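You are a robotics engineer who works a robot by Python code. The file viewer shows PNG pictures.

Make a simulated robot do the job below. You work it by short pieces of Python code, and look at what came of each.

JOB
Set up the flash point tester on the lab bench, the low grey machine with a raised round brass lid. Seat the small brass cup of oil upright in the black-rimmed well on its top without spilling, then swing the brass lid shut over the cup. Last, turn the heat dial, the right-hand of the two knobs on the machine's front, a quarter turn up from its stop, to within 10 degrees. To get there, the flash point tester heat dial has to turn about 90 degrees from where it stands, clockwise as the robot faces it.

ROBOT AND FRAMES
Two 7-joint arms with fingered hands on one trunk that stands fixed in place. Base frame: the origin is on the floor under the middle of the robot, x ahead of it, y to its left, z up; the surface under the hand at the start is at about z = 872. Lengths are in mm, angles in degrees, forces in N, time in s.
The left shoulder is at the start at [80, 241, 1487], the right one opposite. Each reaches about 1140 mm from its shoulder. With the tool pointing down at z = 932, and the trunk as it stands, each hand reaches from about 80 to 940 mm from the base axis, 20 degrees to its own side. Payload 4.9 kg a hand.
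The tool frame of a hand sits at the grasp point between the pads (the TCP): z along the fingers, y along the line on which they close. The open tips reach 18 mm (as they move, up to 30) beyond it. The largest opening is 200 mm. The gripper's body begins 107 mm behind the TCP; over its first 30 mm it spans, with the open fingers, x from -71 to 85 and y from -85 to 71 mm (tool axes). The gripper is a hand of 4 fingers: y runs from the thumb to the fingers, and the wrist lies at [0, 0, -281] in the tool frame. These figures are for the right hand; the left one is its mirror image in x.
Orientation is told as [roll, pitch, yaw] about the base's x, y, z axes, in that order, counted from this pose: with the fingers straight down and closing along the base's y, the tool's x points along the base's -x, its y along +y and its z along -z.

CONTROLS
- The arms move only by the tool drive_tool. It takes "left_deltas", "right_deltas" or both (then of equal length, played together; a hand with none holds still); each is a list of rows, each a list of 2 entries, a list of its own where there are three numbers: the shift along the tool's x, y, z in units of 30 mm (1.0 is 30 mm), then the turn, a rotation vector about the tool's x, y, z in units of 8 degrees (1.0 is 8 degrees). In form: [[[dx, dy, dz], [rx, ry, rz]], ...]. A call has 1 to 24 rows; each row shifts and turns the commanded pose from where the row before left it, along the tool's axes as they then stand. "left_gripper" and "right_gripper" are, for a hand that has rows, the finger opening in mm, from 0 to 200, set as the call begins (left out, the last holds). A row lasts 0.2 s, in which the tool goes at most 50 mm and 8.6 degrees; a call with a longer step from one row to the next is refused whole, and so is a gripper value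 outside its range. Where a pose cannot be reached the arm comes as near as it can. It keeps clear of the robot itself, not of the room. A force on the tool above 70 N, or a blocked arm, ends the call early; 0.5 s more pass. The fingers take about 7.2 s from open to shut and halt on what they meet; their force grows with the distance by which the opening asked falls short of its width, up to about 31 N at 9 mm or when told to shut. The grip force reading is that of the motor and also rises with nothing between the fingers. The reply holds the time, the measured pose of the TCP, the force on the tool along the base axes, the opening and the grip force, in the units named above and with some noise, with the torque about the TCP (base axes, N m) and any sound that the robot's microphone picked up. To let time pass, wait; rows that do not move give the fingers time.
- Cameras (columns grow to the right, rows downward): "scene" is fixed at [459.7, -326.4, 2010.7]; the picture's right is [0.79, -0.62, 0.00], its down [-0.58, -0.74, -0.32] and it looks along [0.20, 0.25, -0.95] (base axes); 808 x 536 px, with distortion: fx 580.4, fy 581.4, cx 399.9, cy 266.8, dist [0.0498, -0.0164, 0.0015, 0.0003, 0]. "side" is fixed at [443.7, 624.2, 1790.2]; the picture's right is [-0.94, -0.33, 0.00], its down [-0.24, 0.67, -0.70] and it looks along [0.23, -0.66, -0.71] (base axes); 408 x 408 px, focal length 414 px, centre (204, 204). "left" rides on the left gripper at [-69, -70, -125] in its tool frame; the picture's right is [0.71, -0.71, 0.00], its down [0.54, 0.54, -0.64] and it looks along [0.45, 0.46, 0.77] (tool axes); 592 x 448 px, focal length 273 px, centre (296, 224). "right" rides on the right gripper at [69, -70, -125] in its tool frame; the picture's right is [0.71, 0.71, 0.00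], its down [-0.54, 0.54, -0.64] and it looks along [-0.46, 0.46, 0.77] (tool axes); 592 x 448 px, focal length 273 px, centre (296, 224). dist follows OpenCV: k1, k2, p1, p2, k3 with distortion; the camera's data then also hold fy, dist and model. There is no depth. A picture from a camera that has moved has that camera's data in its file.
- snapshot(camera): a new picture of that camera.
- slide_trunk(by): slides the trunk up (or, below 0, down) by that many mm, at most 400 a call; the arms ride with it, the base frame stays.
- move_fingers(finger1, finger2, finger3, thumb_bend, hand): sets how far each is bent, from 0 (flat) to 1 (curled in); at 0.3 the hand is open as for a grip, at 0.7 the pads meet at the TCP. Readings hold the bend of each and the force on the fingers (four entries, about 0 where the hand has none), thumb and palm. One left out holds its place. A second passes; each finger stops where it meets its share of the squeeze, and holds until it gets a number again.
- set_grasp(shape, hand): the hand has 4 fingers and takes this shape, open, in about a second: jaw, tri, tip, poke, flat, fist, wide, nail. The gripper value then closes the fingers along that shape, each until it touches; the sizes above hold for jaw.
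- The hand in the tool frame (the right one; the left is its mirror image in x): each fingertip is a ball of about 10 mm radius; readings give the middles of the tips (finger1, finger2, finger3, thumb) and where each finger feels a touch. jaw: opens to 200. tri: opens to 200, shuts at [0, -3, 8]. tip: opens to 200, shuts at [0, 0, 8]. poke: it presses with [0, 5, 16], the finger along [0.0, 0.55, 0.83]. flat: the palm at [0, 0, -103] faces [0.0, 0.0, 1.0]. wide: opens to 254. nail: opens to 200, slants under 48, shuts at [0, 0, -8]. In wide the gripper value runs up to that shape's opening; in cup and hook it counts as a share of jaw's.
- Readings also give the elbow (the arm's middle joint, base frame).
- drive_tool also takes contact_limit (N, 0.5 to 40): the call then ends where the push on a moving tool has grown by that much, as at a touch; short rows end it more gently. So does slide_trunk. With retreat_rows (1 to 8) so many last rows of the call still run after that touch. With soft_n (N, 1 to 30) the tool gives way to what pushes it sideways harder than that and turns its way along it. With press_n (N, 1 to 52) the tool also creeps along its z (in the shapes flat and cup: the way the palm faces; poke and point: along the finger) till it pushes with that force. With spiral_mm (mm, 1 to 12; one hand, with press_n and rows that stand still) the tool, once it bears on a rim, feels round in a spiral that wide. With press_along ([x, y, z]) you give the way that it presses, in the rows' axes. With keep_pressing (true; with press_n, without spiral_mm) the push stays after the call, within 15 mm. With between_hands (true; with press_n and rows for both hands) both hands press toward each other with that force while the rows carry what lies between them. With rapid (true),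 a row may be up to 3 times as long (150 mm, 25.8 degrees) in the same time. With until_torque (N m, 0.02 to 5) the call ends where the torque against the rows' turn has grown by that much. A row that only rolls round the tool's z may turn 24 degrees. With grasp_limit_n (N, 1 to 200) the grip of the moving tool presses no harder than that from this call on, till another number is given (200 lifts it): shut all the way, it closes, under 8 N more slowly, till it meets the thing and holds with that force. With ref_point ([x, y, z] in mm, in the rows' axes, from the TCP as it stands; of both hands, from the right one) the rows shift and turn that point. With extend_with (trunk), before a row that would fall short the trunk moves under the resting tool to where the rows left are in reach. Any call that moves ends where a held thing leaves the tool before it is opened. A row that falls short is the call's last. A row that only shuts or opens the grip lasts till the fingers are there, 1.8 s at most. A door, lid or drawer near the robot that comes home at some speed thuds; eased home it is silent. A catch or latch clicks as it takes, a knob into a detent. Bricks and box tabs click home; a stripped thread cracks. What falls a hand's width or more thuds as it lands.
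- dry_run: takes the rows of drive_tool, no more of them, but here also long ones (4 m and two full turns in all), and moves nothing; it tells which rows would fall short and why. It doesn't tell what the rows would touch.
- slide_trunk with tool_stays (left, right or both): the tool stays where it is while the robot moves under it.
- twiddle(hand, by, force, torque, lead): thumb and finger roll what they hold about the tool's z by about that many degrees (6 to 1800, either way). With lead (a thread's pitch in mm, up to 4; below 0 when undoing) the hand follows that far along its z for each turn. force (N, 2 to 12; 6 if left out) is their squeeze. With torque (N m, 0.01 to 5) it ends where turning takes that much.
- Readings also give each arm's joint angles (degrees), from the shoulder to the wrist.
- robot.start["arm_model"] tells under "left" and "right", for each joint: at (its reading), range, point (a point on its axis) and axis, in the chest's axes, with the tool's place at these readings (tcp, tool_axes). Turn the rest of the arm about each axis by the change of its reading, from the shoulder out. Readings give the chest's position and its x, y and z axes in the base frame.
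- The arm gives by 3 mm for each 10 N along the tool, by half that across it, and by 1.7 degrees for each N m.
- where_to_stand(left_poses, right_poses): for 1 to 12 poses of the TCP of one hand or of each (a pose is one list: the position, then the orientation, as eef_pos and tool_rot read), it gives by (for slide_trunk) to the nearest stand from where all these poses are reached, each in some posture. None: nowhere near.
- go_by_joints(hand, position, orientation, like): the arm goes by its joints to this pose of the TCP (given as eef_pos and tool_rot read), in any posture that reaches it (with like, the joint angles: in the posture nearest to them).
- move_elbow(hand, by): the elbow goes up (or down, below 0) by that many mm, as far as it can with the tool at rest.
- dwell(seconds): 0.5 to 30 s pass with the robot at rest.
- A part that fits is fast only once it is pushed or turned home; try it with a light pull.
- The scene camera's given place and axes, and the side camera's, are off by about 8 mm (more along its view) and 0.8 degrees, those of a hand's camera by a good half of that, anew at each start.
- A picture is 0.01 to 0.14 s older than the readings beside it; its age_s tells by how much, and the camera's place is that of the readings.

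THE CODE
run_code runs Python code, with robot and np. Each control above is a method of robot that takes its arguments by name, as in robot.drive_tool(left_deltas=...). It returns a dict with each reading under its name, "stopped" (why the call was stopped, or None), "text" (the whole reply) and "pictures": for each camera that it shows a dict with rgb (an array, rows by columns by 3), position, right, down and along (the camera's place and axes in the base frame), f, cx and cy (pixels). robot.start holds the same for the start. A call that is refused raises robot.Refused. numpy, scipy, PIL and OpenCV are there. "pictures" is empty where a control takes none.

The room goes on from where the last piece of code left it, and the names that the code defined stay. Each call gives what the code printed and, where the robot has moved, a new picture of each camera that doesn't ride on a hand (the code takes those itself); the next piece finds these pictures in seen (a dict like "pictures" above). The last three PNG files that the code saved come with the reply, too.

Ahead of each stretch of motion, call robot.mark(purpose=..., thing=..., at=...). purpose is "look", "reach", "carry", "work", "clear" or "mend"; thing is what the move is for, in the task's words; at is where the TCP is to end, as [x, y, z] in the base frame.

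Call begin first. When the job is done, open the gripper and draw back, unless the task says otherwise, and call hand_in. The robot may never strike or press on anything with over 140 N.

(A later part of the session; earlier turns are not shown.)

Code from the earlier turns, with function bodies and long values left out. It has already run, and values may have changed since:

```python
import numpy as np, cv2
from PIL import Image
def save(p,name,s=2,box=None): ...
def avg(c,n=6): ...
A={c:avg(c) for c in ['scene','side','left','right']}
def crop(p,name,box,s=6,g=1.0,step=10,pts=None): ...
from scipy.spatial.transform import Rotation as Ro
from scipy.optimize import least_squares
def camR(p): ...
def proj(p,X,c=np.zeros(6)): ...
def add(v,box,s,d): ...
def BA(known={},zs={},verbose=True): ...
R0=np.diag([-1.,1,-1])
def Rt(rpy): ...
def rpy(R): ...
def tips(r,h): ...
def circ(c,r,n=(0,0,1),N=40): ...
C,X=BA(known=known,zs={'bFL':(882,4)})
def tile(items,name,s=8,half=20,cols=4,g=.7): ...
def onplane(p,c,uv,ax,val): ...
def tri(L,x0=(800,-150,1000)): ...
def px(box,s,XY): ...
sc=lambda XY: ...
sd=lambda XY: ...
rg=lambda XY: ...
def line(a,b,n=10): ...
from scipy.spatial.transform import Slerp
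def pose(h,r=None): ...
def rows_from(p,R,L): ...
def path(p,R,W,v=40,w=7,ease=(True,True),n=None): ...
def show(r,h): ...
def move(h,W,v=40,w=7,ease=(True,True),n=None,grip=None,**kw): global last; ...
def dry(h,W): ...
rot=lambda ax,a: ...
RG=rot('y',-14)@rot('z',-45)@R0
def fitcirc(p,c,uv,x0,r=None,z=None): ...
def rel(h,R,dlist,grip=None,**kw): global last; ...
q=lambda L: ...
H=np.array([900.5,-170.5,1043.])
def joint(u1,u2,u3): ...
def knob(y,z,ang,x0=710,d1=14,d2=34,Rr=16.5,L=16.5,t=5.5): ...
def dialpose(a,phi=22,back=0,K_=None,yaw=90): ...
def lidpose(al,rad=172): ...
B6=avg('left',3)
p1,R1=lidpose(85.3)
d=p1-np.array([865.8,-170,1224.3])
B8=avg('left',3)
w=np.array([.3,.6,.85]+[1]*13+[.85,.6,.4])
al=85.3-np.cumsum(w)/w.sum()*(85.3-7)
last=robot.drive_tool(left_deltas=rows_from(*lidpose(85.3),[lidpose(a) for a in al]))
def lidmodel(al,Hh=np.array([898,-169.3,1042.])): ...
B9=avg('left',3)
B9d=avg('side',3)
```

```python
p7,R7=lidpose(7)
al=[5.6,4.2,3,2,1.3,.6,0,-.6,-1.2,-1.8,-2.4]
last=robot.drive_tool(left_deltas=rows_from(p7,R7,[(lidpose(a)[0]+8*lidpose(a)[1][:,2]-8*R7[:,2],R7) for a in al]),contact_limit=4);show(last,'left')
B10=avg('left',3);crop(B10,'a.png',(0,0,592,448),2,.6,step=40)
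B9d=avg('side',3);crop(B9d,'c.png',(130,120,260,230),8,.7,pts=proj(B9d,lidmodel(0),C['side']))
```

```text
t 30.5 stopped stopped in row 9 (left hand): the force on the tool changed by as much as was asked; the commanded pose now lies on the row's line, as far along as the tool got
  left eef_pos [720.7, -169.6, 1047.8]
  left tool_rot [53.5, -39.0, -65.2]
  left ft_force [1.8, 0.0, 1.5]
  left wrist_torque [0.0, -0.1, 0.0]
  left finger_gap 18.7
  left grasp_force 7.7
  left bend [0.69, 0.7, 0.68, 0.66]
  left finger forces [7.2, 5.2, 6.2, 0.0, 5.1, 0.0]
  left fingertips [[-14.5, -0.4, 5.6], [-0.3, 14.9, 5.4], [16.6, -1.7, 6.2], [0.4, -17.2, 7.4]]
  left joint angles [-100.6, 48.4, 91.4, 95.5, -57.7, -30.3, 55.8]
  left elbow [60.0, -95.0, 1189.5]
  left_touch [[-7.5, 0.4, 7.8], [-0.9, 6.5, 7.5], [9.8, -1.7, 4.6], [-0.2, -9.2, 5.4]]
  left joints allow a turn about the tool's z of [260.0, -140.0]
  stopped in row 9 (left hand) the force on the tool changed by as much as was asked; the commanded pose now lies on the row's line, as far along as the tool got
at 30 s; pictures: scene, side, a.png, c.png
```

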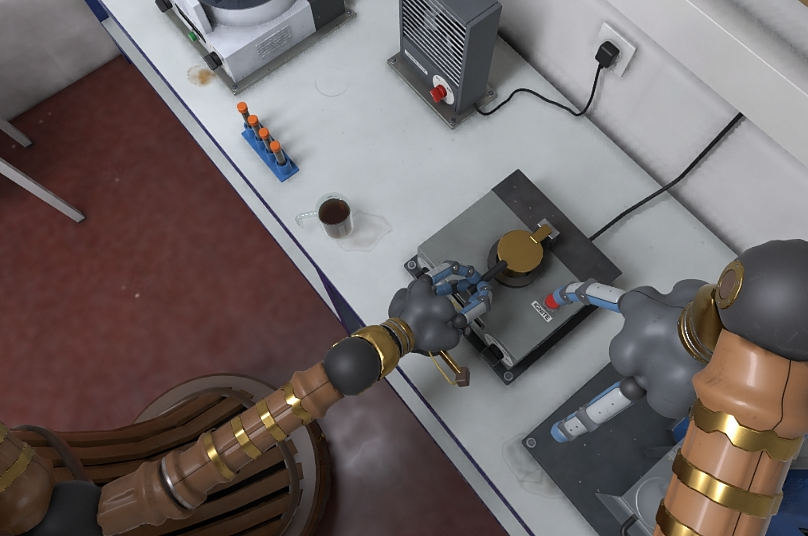

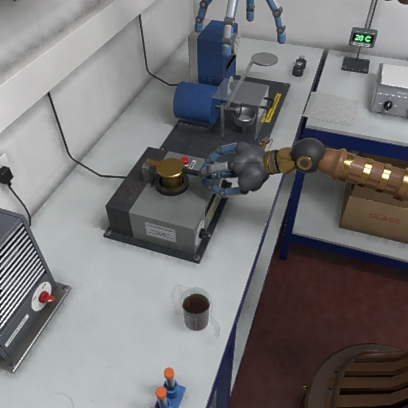

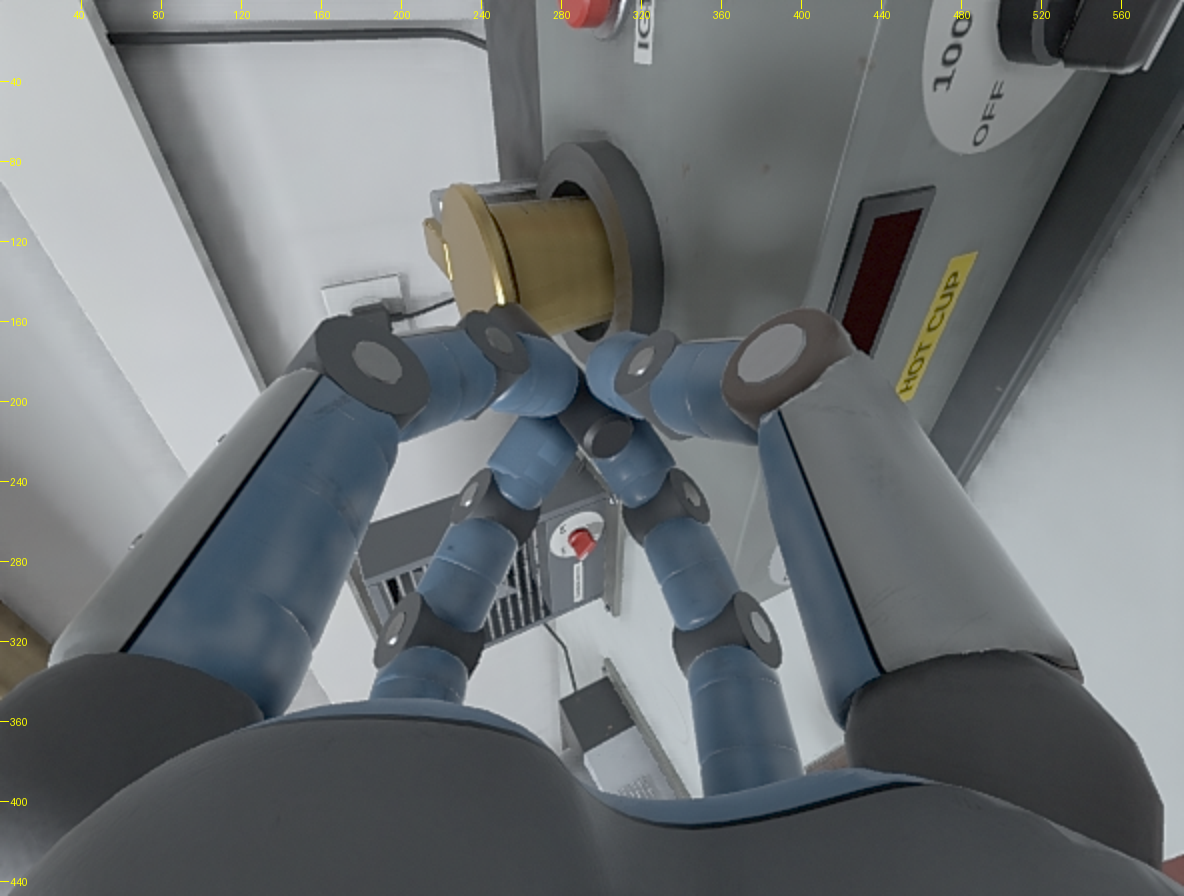

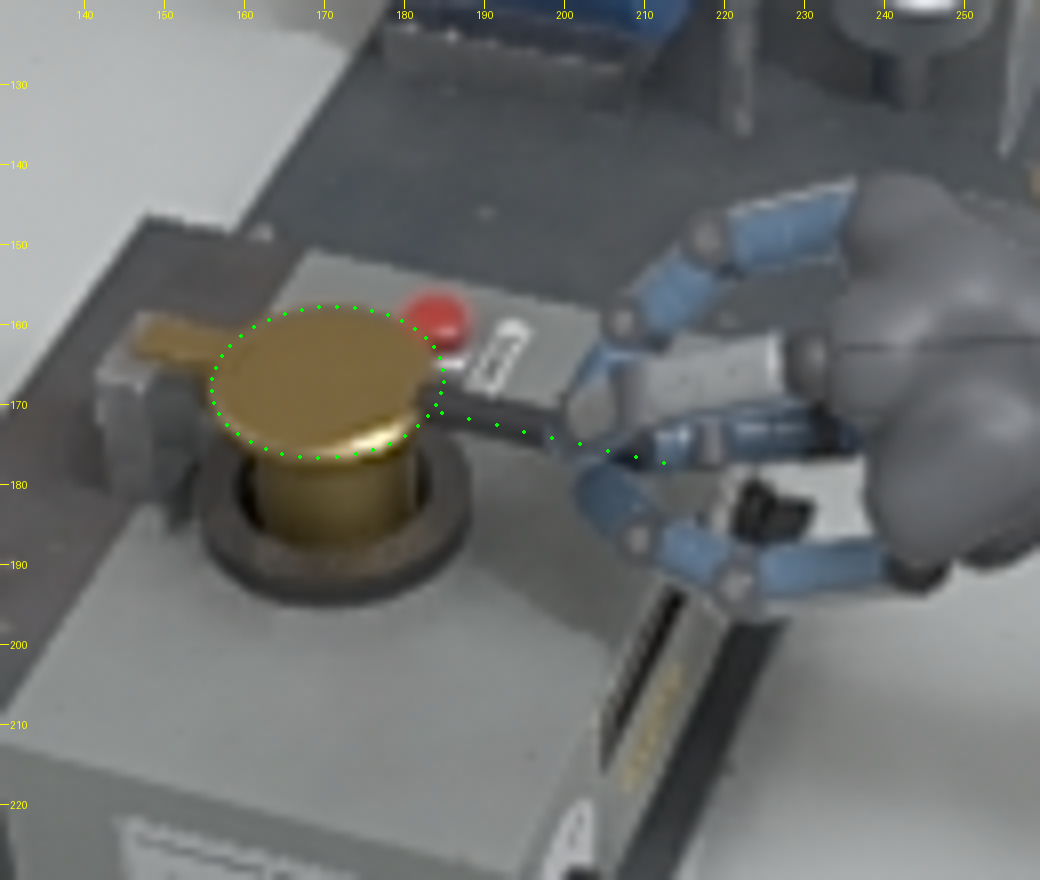

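```python
robot.mark(purpose='clear',thing='brass lid',at=[710,-168,1115])
rel('left',R7,[[0,0,0]]*6+[[-2,0,5],[-3,0,14],[-3,0,24],[-2,2,26]],grip=62)
assert last['stopped'] is None and last['left_finger_gap']>50
pp,Rp=dialpose(0,back=45);pp=pp+[0,0,18]
pl,Rl=pose('left');pr,Rr=pose('right')
Ll=path(pl,Rl,[([715,-30,1170],rot('y',-48)@rot('z',-45)@R0),([720,130,1200],rot('y',-38)@rot('z',-45)@R0)],n=12);Ll+=[Ll[-1]]*12
Lr=path(pr,Rr,[([645,-345,1140],Slerp([0,1],Ro.from_matrix([Rr,Rp]))(.55).as_matrix()),(pp,Rp)],n=24)
rl,rr=rows_from(pl,Rl,Ll),rows_from(pr,Rr,Lr)
d=robot.dry_run(left_deltas=rl,right_deltas=rr);print(d['text'])
if d['text'].startswith('every row'):
    robot.mark(purpose='reach',thing='heat dial',at=dialpose(0)[0].round(1).tolist())
    last=robot.drive_tool(left_deltas=rl,right_deltas=rr,right_gripper=52);show(last,'right');print(last['left_eef_pos'],last['left_elbow'])
    D1=avg('right',4)
    def knob2(y,z,ang,x0=711): return knob(y,z,ang,x0,d1=14,d2=30,Rr=15,L=15,t=5)
    crop(D1,'a.png',(0,0,592,448),2,.6,step=40,pts=proj(D1,np.r_[knob2(-269.5,928,0),tips(last,'right')]))
    crop(D1,'b.png',(210,60,390,240),6,.5)
```

```text
t 34.2 stopped None
  left eef_pos [711.5, -168.3, 1118.8]
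  left tool_rot [52.5, -38.6, -64.6]
  left ft_force [0.3, 0.4, -0.2]
  left wrist_torque [0.0, 0.01, -0.02]
  left finger_gap 62.8
  left grasp_force 0.1
  left bend [0.58, 0.58, 0.58, 0.57]
  left finger forces [0.1, 0.0, 0.1, 0.0, 0.1, 0.0]
  left fingertips [[-39.4, 0.4, 8.3], [-0.5, 40.0, 7.8], [40.2, 0.3, 8.1], [0.4, -40.5, 7.7]]
  left joint angles [-101.3, 51.3, 87.6, 102.7, -55.9, -38.0, 49.5]
  left elbow [53.7, -109.9, 1210.0]
  left joints allow a turn about the tool's z of [250.0, -90.0]
every row is in reach
left fingertips at the last pose, as now bent (base frame): [[747.0, 102.0, 1211.0], [746.0, 159.0, 1211.0], [702.0, 159.0, 1176.0], [702.0, 101.0, 1175.0]]
right fingertips at the last pose, as now bent (base frame): [[644.0, -334.0, 1037.0], [603.0, -328.0, 888.0], [644.0, -180.0, 882.0], [685.0, -184.0, 1031.0]]
t 39.4 stopped None
  right eef_pos [637.9, -254.5, 960.8]
  right tool_rot [-67.9, 45.0, 89.9]
  right ft_force [0.0, 0.2, -0.1]
  right wrist_torque [-0.02, -0.05, -0.01]
  right finger_gap 50.5
  right grasp_force 0.0
  right bend [0.6, 0.6, 0.6, 0.6]
  right finger forces [0.0, 0.1, 0.0, 0.1, 0.0, 0.1]
  right fingertips [[35.1, -0.4, 8.3], [0.0, 35.1, 8.1], [-35.4, 0.0, 7.0], [0.1, -35.5, 8.3]]
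  right joint angles [40.3, 70.7, -146.7, 113.4, -21.0, -101.5, -94.3]
  right elbow [408.8, -490.3, 1306.6]
  left joints allow a turn about the tool's z of [220.0, -180.0]
  right joints allow a turn about the tool's z of [320.0, -70.0]
[718.6, 130.9, 1199.3] [243.6, -113.3, 1264.2]
at 39 s; pictures: scene, side, a.png, b.png
```

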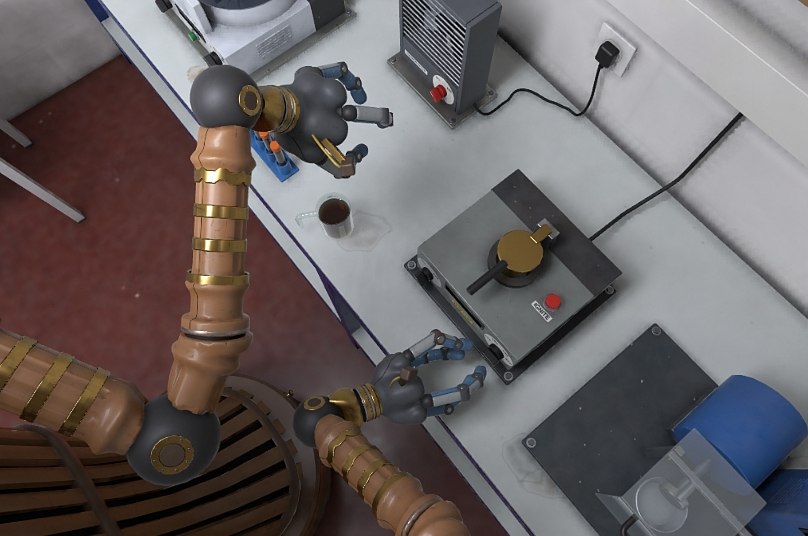

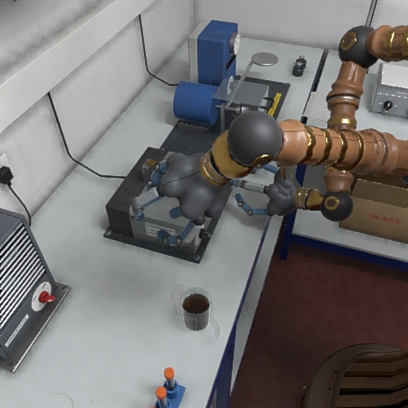

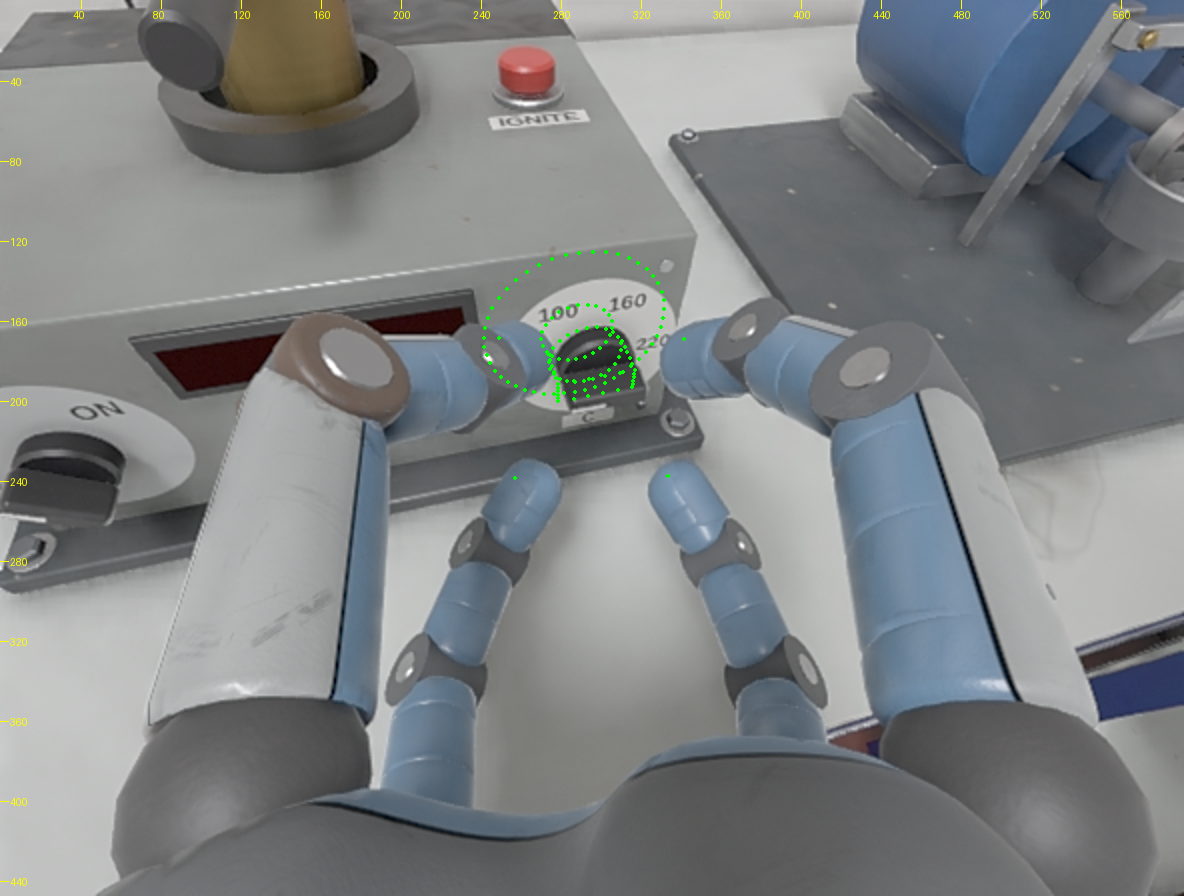

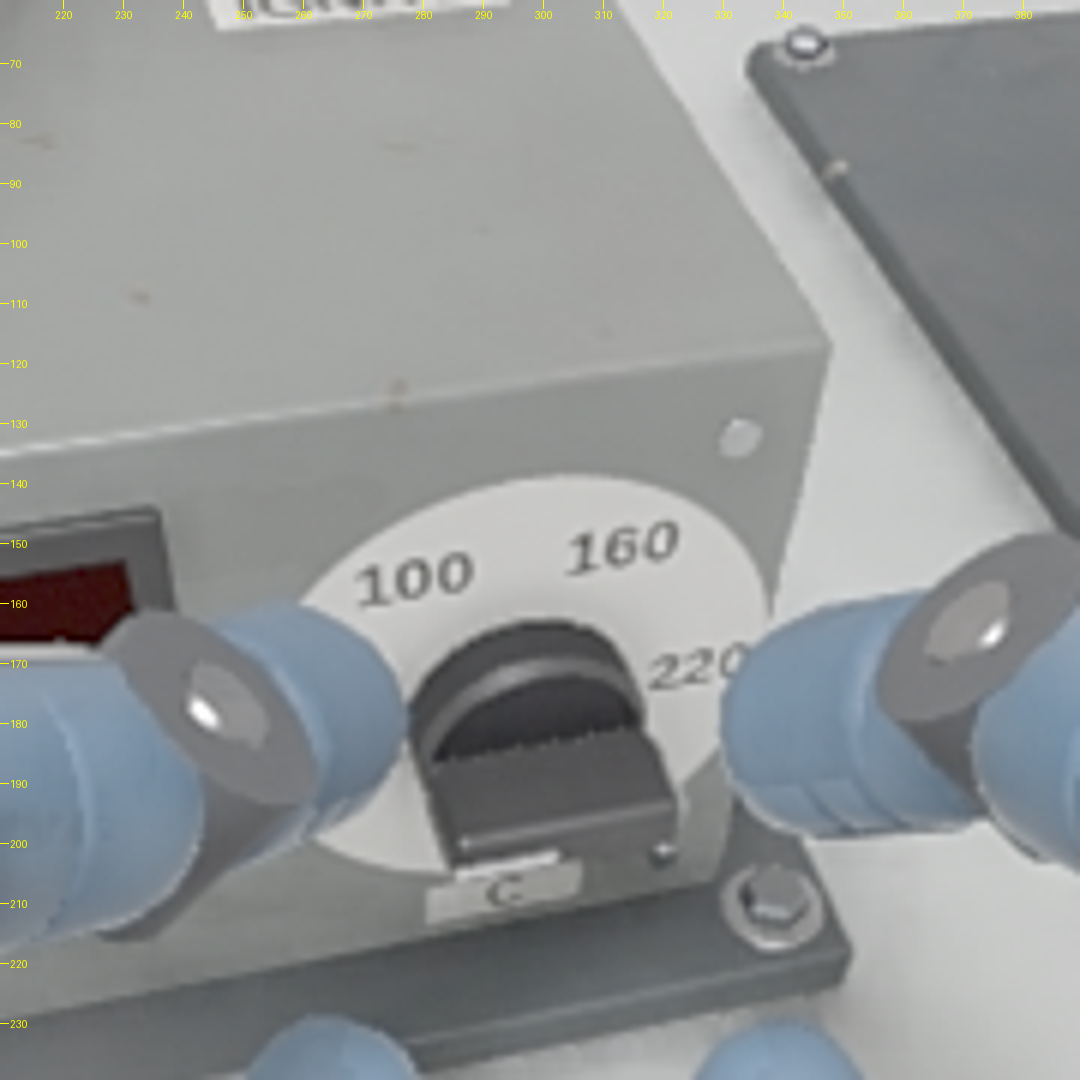

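```python
crop(D1,'a.png',(230,130,370,280),7,.6)
ims=[]
for b in [(100,40,170,110),(440,40,510,110),(175,265,245,335),(365,265,435,335)]:
    crop(A['right'],'/tmp/t.bmp',b,7,.6);ims.append(Image.open('/tmp/t.bmp').copy())
Wd=Image.new('RGB',(980,980))
for i,im in enumerate(ims): Wd.paste(im,(i%2*490,i//2*490))
Wd.save('b.png')
S1=avg('scene',6);TT=tips(last,'right')
crop(S1,'c.png',(420,310,530,410),10,.6,pts=proj(S1,np.concatenate([circ(t,10,t-S1['position'],16) for t in TT]+[knob2(-268,927,0,710)]),C['scene']))
```

```text
at 39 s; pictures: a.png, b.png, c.png
```

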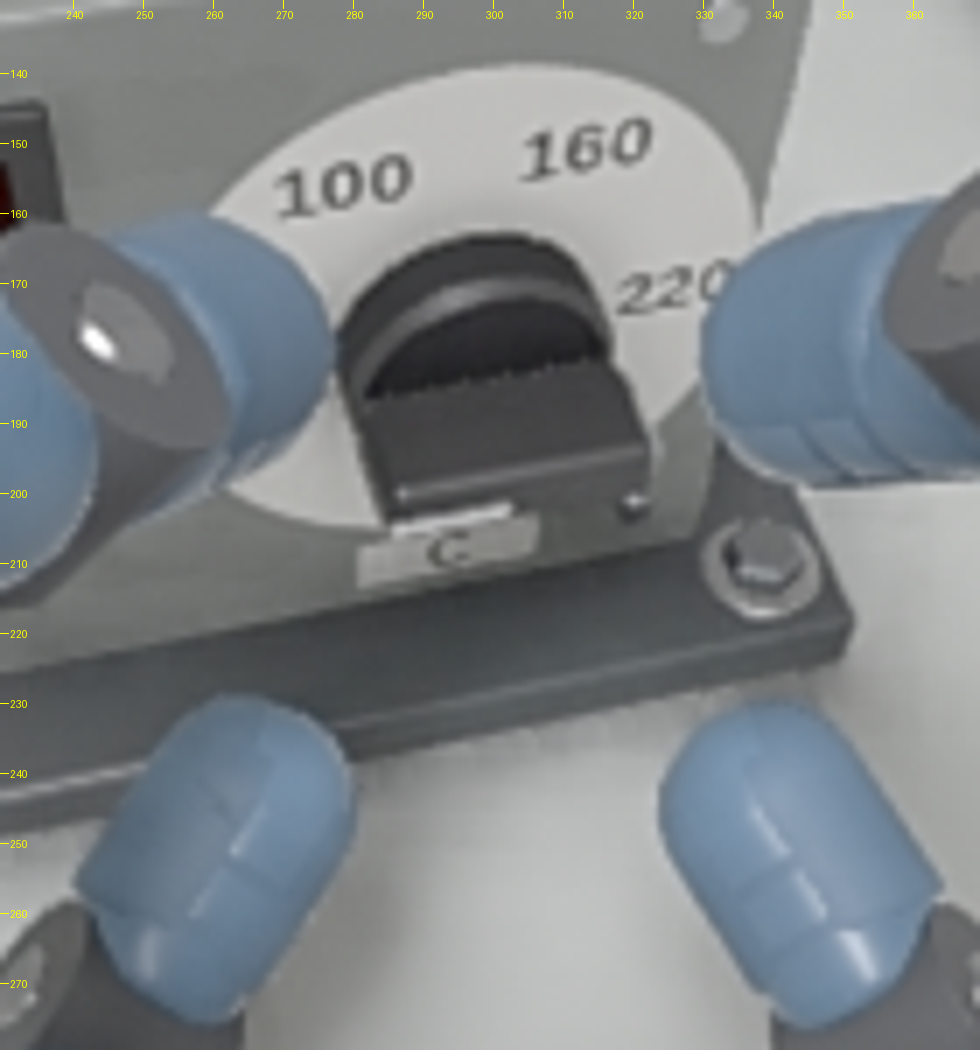

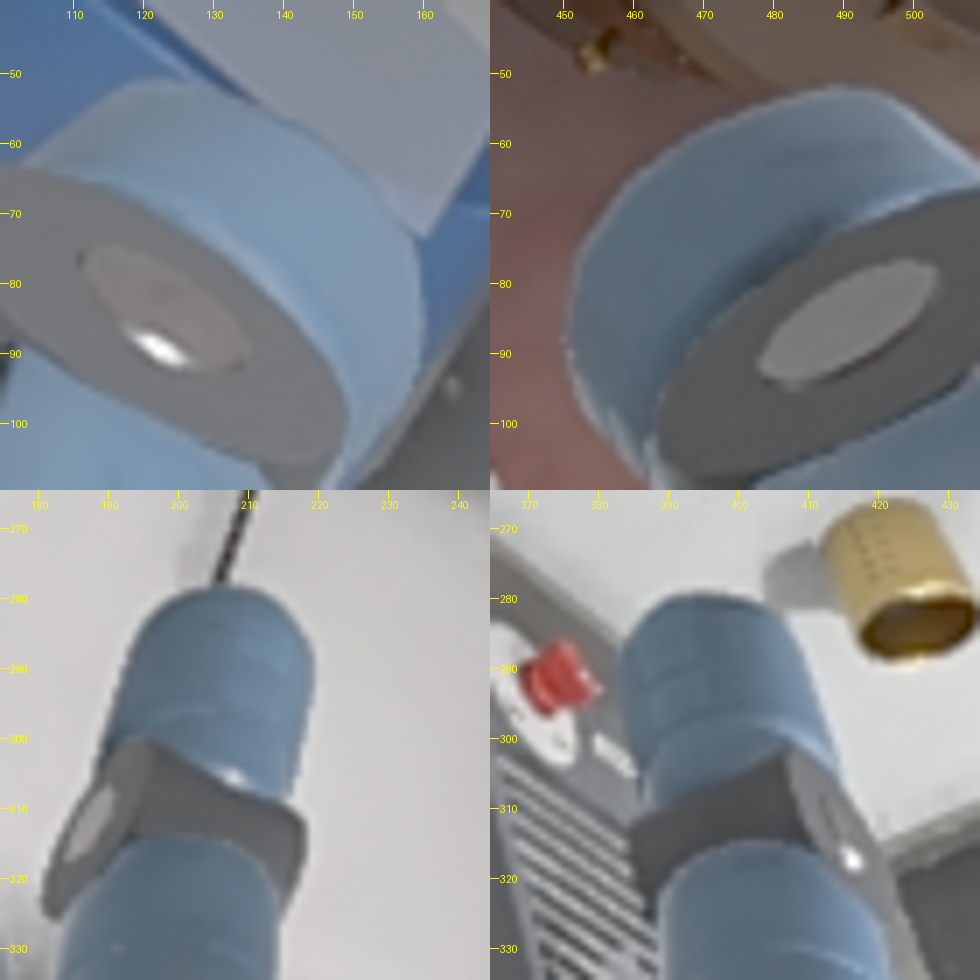

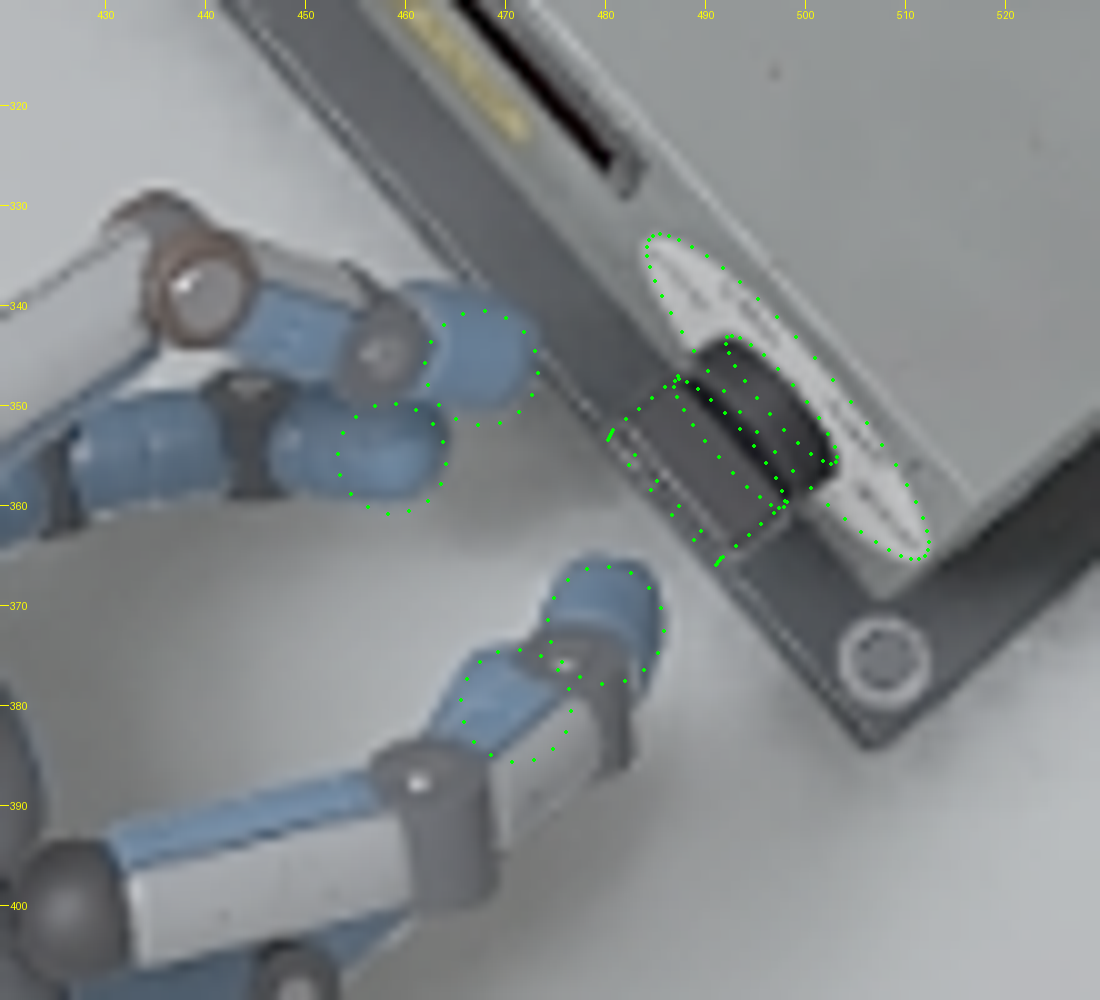

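```python
camRt=dict(position=np.array([69,-67.8,-125.]),right=np.array([.7071,.7071,0]),down=np.array([-.5417,.5417,-.6428]),along=np.array([-.4545,.4545,.766]),f=273.1,cx=296,cy=224)
p_,R_=pose('right');print(R_.T@(D1['position']-p_),R_.T@D1['along'])
def ray(p,c,uv):
    d=np.array([(uv[0]+.5-p['cx'])/p['f'],(uv[1]+.5-p['cy'])/p['f'],1]);d/=np.linalg.norm(d)
    M=camR(p);return p['position']+M.T@c[:3],M.T@Ro.from_rotvec(np.radians(c[3:])).inv().apply(d)
a7=lambda L:[px((230,130),7,a) for a in L]
outl=[([0,-35.3,8],a7([(200,215),(260,235),(310,285),(335,350),(315,410)])),
([35.3,0,8],a7([(770,237),(720,285),(701,350),(715,420),(760,468)])),
([-35.3,0,8],a7([(200,707),(245,693),(300,708),(345,755),(356,800)])),
([0,35.3,8],a7([(660,800),(675,755),(720,712),(770,698),(815,713)])),
([-108.6,0,8],[px((175,265),7,(x,y-490)) for x,y in [(135,640),(170,598),(220,585),(275,598),(313,655)]]),
([0,108.6,8],[px((365,265),7,(x-490,y-490)) for x,y in [(620,660),(645,610),(700,593),(755,604),(790,640)]]),
([0,-109,8],[px((100,40),7,a) for a in [(160,78),(260,103),(350,160),(415,240),(425,330)]]),
([108.6,0,8],[px((440,40),7,(x-490,y)) for x,y in [(840,86),(740,110),(640,170),(580,250),(568,330)]])]
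dialpts=a7([(212,215),(300,133),(400,83),(530,61),(640,80),(720,135),(757,215),(690,390),(655,420),(360,528),(280,518),(225,492)])
lm={'tFR':px((210,60),6,(832,342)),'bFR':px((230,130),7,(765,553)),'red':px((0,0),2,(526,57)),'sR':px((0,0),2,(576,39))}
def ringres(p,c,uv,ctr,r,n):
    out=[]
    for u in uv:
        o,d=ray(p,c,u);t=((ctr-o)@n)/(d@n);out.append(np.linalg.norm(o+t*d-ctr)-r)
    return np.array(out)
def camat(p,R): 
    q=dict(camRt);q['position']=p+R@camRt['position']
    for k in ['right','down','along']: q[k]=R@camRt[k]
    return q
D1c=camat(p_,R_)
def f(x):
    c=x[:6];off=x[6:9];Rb=x[9];kc=x[10:13];rd=x[13];r=[]
    for t,uv in outl:
        for u in uv:
            o,d=ray(camRt,c,u);v=np.array(t)-o;r.append((np.linalg.norm(v-(v@d)*d)-Rb)/.7)
    for k,u in lm.items(): r+=list((proj(D1c,X[k]+off,c)[0]-u)/1.2)
    r+=list(ringres(D1c,c,dialpts,kc,rd,np.array([1.,0,0]))/.5)
    r+=list((kc-off-[709,-268,927])/np.array([1,1,2]));r.append((rd-37.8)/.6)
    r+=list(off/3)+list(c/np.array([4,4,5,.5,.5,.5]))
    return np.array(r)
s=least_squares(f,np.r_[np.zeros(9),10.5,709,-268,927,38]);print(s.x.round(2));print(s.fun.round(1))
cR=s.x[:6];kc=s.x[10:13]
print('mark ends',[onplane(D1c,cR,u,2,kc[2]).round(1) for u in a7([(393,528),(512,510)])])
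crop(D1,'a.png',(230,130,370,280),7,.6,pts=proj(D1c,knob(kc[1],kc[2],0,kc[0],d1=13,d2=29,Rr=15,L=15,t=4.5),cR))
```

```text
[  68.20215487  -69.04389944 -122.31429197] [-0.45419924  0.45810203  0.76421603]
[  -4.82   -3.68   -7.06   -0.8     0.15    0.25    0.12   -2.63   -1.68   10.15  709.49 -270.55  927.55   38.08]
[ 1.2  0.3 -0.4 -0.  -0.8  0.6  0.2 -0.3 -0.   0.3  0.4  0.5  0.  -0.1  0.  -0.3 -0.7 -0.6  0.2 -0.  -0.5 -0.2 -0.6  0.   0.8  0.2  0.2 -0.8 -0.6 -0.9  0.5
 -0.6 -0.4  0.7  0.6  0.8 -0.2 -0.   0.4  0.2  0.  -2.1 -0.1  1.4  1.   2.3 -1.8 -2.  -1.4 -0.5  0.3  0.4  0.5  0.4  0.7 -0.2 -1.6 -0.3  1.1  0.9  0.4  0.1
  1.1  0.5  0.  -0.9 -0.6 -1.2 -0.9 -1.4 -1.6  0.3  0.5]
mark ends [array([ 680.3, -254.7,  927.5]), array([ 679.7, -268.5,  927.5])]
at 39 s; pictures: a.png
```

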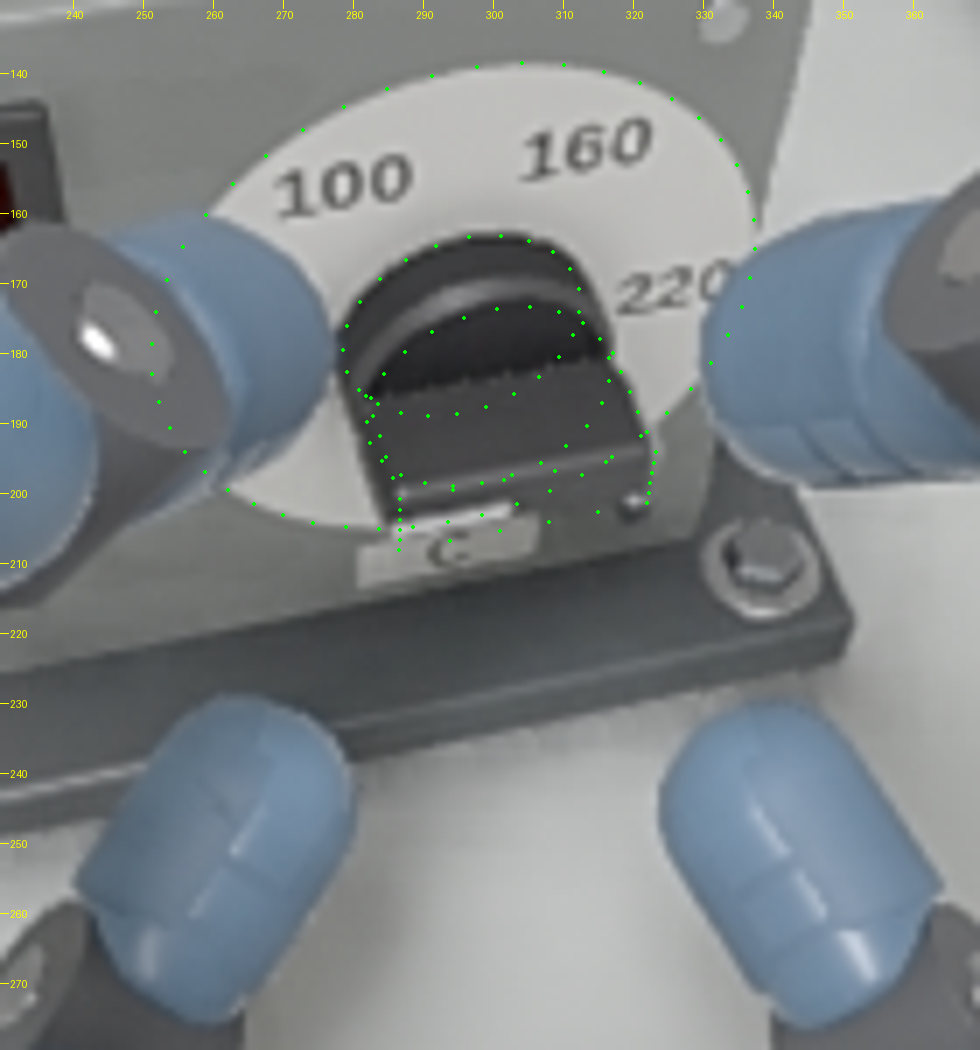

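```python
K=np.array([685.5,-270.3,927.5])
r=dry('right',[dialpose(-5,back=15),dialpose(-5)]+[dialpose(a) for a in [10,25,40,55,70,85,97]]+[dialpose(87,back=50)])
if r['text'].startswith('every row'):
    robot.mark(purpose='reach',thing='heat dial',at=dialpose(-5)[0].round(1).tolist())
    move('right',[dialpose(-5,back=16),dialpose(-5)],v=6,ease=(False,True),grip=40,contact_limit=5)
    D2=avg('right',4);D2c=camat(*pose('right'))
    km=lambda a:knob(kc[1],kc[2],a,kc[0],d1=12,d2=28.5,Rr=15.3,L=15.3,t=5)
    crop(D2,'a.png',(200,100,400,290),5,.6,pts=proj(D2c,km(0),cR))
    S1=avg('scene',6);crop(S1,'c.png',(430,310,540,410),10,.6)
    print(tips(last,'right'))
```

```text
every row is in reach
right fingertips at the last pose, as now bent (base frame): [[638.0, -309.0, 919.0], [624.0, -261.0, 918.0], [638.0, -257.0, 966.0], [651.0, -305.0, 967.0]]
t 42.7 stopped None
  right eef_pos [676.2, -267.5, 927.9]
  right tool_rot [-67.8, 49.8, 90.4]
  right ft_force [0.4, 0.3, 0.4]
  right wrist_torque [0.02, 0.0, 0.01]
  right finger_gap 41.3
  right grasp_force 0.0
  right bend [0.62, 0.62, 0.62, 0.62]
  right finger forces [0.1, 0.0, 0.1, 0.1, 0.0, 0.0]
  right fingertips [[30.4, 0.3, 8.1], [0.3, 29.9, 8.3], [-30.4, 0.4, 8.1], [0.5, -30.3, 8.3]]
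  right joint angles [49.0, 62.2, -140.7, 104.4, -30.6, -91.2, -107.5]
  right elbow [349.4, -510.1, 1251.8]
  right joints allow a turn about the tool's z of [320.0, -70.0]
[[ 683.74080572 -289.61956697  948.96468624]
 [ 672.75306433 -291.2581752   908.23638524]
 [ 683.42954489 -250.44767558  902.46612667]
 [ 695.20222032 -248.65749339  944.36528371]]
at 43 s; pictures: scene, side, a.png, c.png
```

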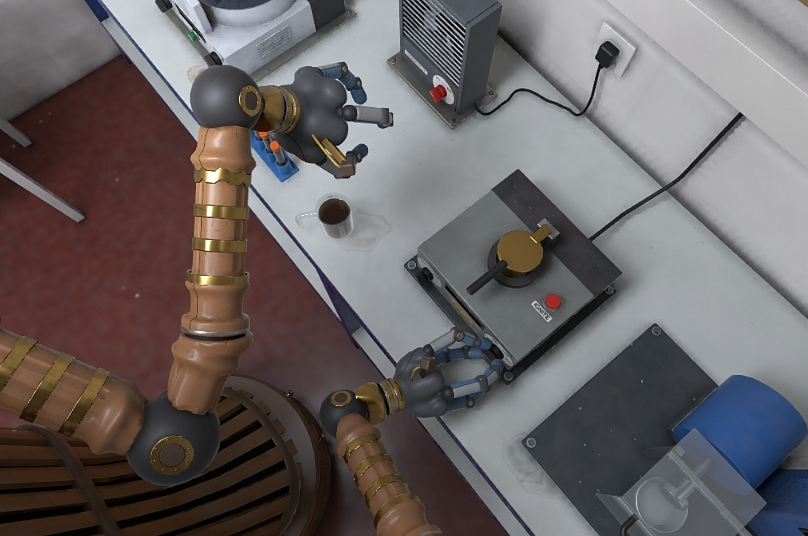

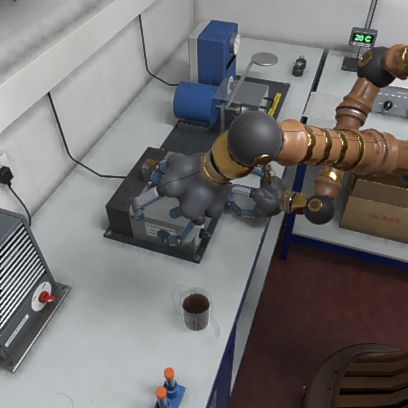

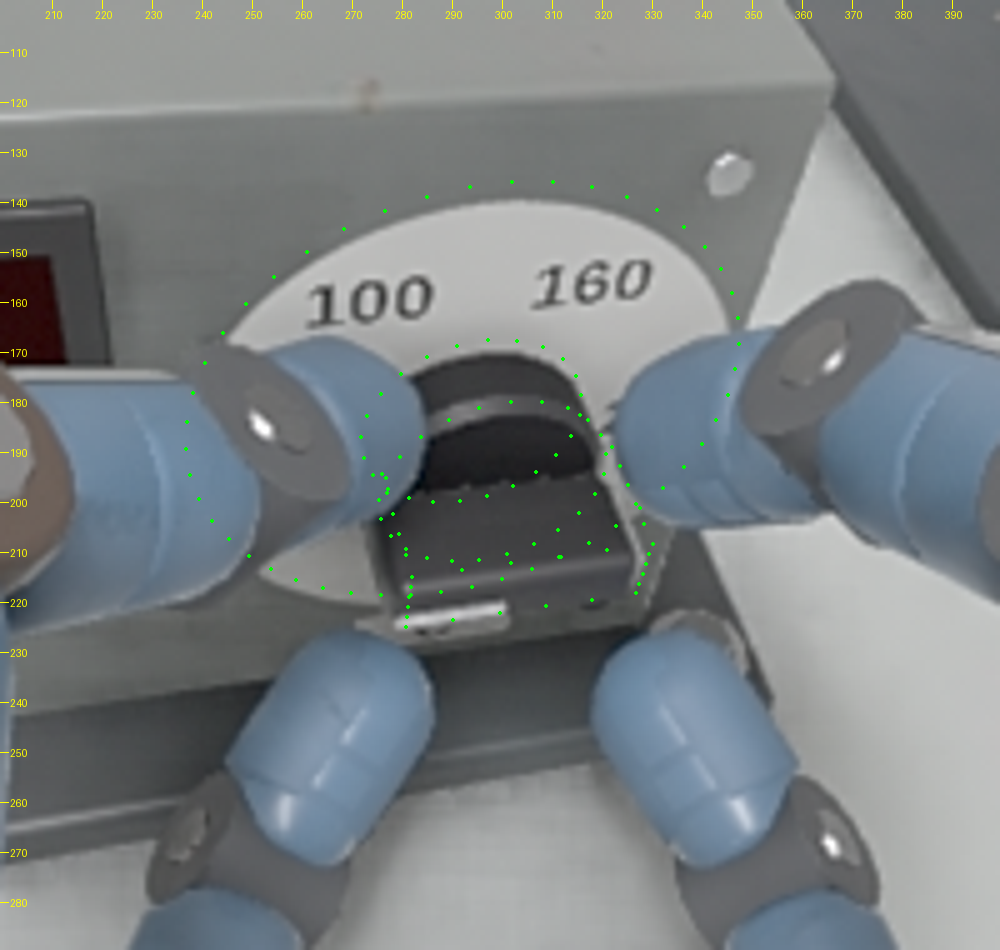

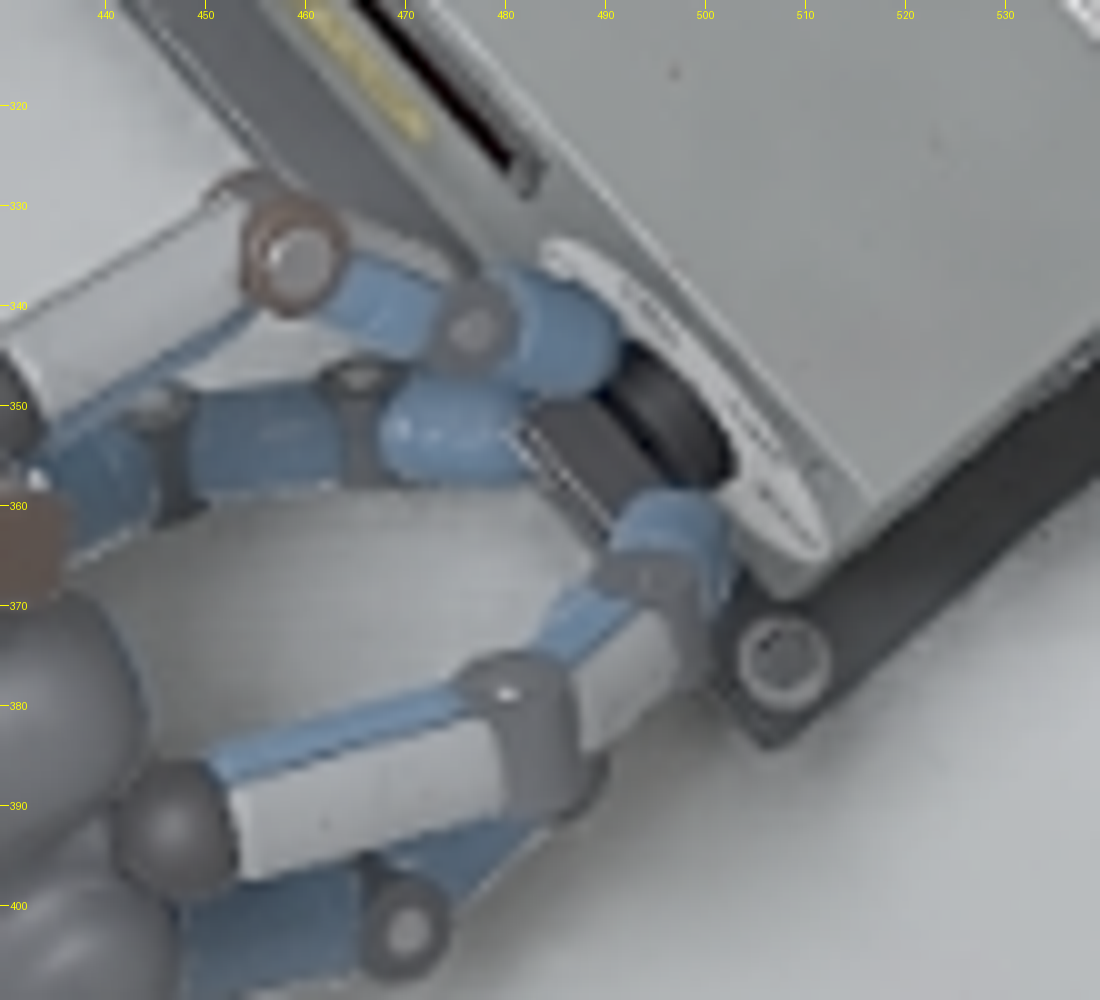

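```python
a5=lambda L:[px((200,100),5,a) for a in L]
dp=a5([(226,345),(290,277),(380,226),(450,207),(520,199),(600,208),(670,236),(718,285),(733,325),(262,573),(310,595),(370,605)])
s=least_squares(lambda x:np.r_[ringres(D2c,cR,dp,x,38.08,np.array([1.,0,0]))/.3,(x-kc)/3],kc);print('dial rel tips',(s.x-tips(last,'right').mean(0)).round(1))
Rk=dialpose(-5)[1]
dd=np.clip(s.x-tips(last,'right').mean(0)-[23.5,0,0],-1.5,1.5);print(dd)
rel('right',Rk,[dd]+[[0,0,0]]*6,grip=8,grasp_limit_n=10)
D3=avg('right',4);D3c=camat(*pose('right'))
crop(D3,'a.png',(200,100,400,290),5,.6)
```

```text
dial rel tips [25.6 -0.5 -0.7]
[ 1.5        -0.46527312 -0.67915026]
t 44.1 stopped None
  right eef_pos [678.3, -266.3, 929.7]
  right tool_rot [-68.0, 50.0, 90.2]
  right ft_force [-0.4, 5.3, 2.9]
  right wrist_torque [0.03, -0.16, 0.11]
  right finger_gap 26.9
  right grasp_force 5.0
  right bend [0.68, 0.66, 0.68, 0.65]
  right finger forces [0.2, 2.2, 0.9, 0.0, 8.2, 0.1]
  right fingertips [[17.5, -0.9, 4.6], [-1.3, 21.3, 7.7], [-18.2, 0.1, 5.8], [0.5, -23.5, 9.4]]
  right joint angles [48.8, 62.2, -140.4, 104.2, -30.5, -91.1, -107.6]
  right elbow [352.2, -510.5, 1251.4]
  left_mean force [0.24, 0.02, 0.3]
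  right_mean force [-0.66, 3.55, 2.86]
  right_touch [None, [4.3, 15.2, 7.5], [-11.7, -5.2, 4.1], [-0.7, -19.0, 12.7]]
  right joints allow a turn about the tool's z of [320.0, -70.0]
at 44 s; pictures: scene, side, a.png
```

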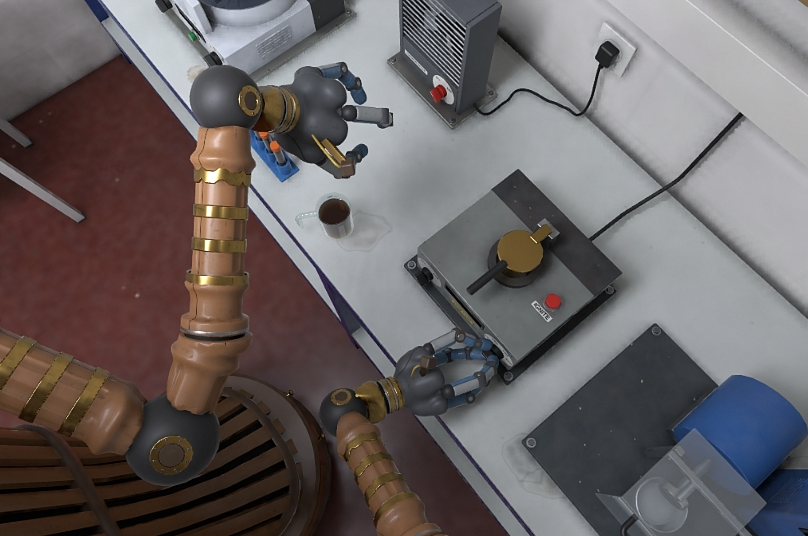

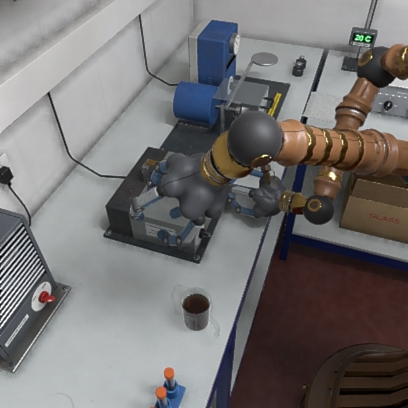

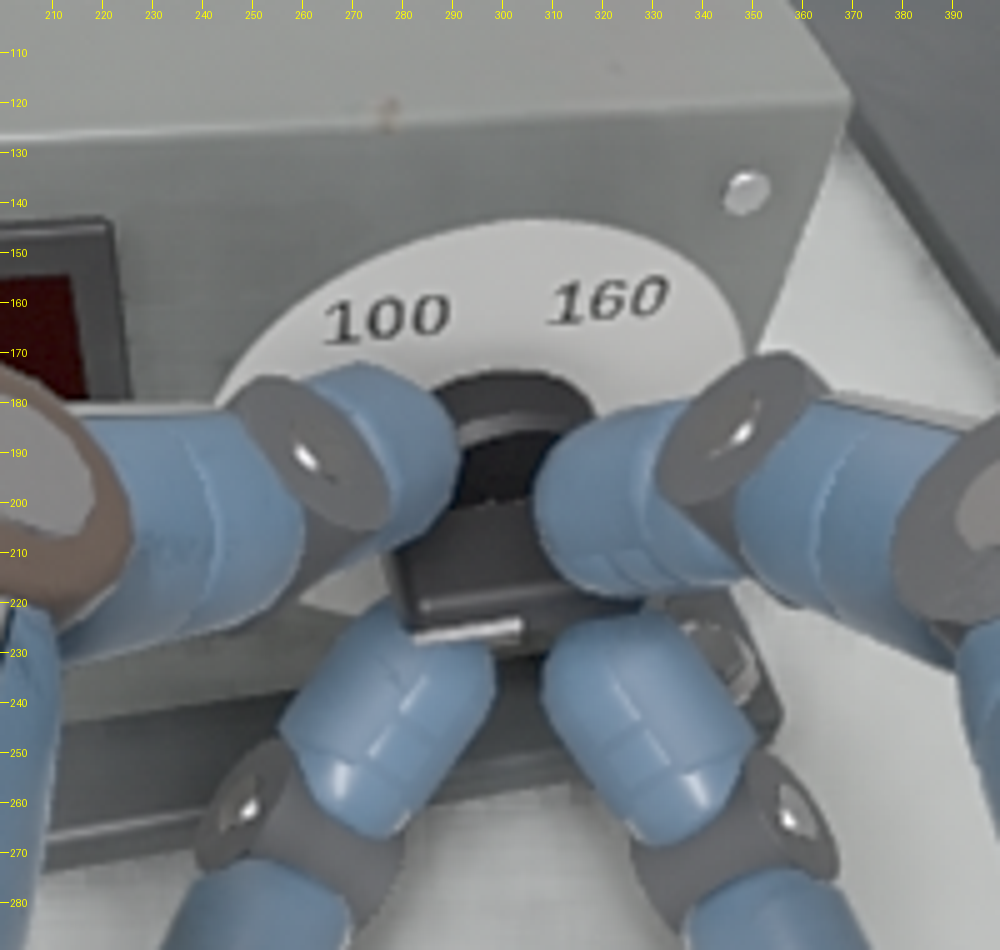

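```python
robot.mark(purpose='work',thing='heat dial',at=dialpose(85)[0].round(1).tolist())
w=np.array([.4,.7]+[1]*13+[.7,.4]);an=-5+np.cumsum(w)/w.sum()*90
last=robot.drive_tool(right_deltas=rows_from(*dialpose(-5),[dialpose(a) for a in an]),until_torque=0.8);show(last,'right')
D4=avg('right',4);D4c=camat(*pose('right'))
crop(D4,'a.png',(200,100,400,290),5,.6)
def rectify(p,pc,x,name,half=45,s=10):
    yy,zz=np.meshgrid(kc[1]+half-np.arange(2*half*s)/s,kc[2]+half-np.arange(2*half*s)/s)
    uv=proj(pc,np.c_[np.full(yy.size,x),yy.ravel(),zz.ravel()],cR).reshape(*yy.shape,2).astype(np.float32)
    im=cv2.remap((((p['rgb']/255)**.6)*255).astype(np.uint8),uv[...,0],uv[...,1],cv2.INTER_CUBIC)
    if name: Image.fromarray(im).save(name)
    return im
Image.fromarray(np.concatenate([rectify(D2,D2c,680,None,30),rectify(D4,D4c,680,None,30)],1)).save('b.png')
S1=avg('scene',6);crop(S1,'c.png',(430,310,540,410),10,.6)
```

```text
t 47.9 stopped None
  right eef_pos [675.8, -272.7, 931.8]
  right tool_rot [-68.0, -39.9, 89.8]
  right ft_force [-3.6, 0.9, 5.8]
  right wrist_torque [-0.01, -0.13, -0.15]
  right finger_gap 25.5
  right grasp_force 9.9
  right bend [0.7, 0.68, 0.68, 0.65]
  right finger forces [2.4, 5.7, 5.5, 0.0, 12.7, 0.1]
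  right fingertips [[14.6, -0.9, 4.0], [-2.2, 18.0, 6.3], [-18.4, 1.6, 5.7], [-0.6, -18.8, 7.1]]
  right joint angles [84.3, 55.1, -134.3, 105.5, -56.7, -31.3, -30.1]
  right elbow [141.9, -585.2, 1208.4]
  right_touch [[10.2, 3.9, 10.9], [2.1, 13.1, 8.3], [-13.0, -3.6, 4.0], [-1.9, -19.6, 16.2]]
  right joints allow a turn about the tool's z of [260.0, -160.0]
  heard click
at 48 s; pictures: scene, side, a.png, b.png, c.png
```

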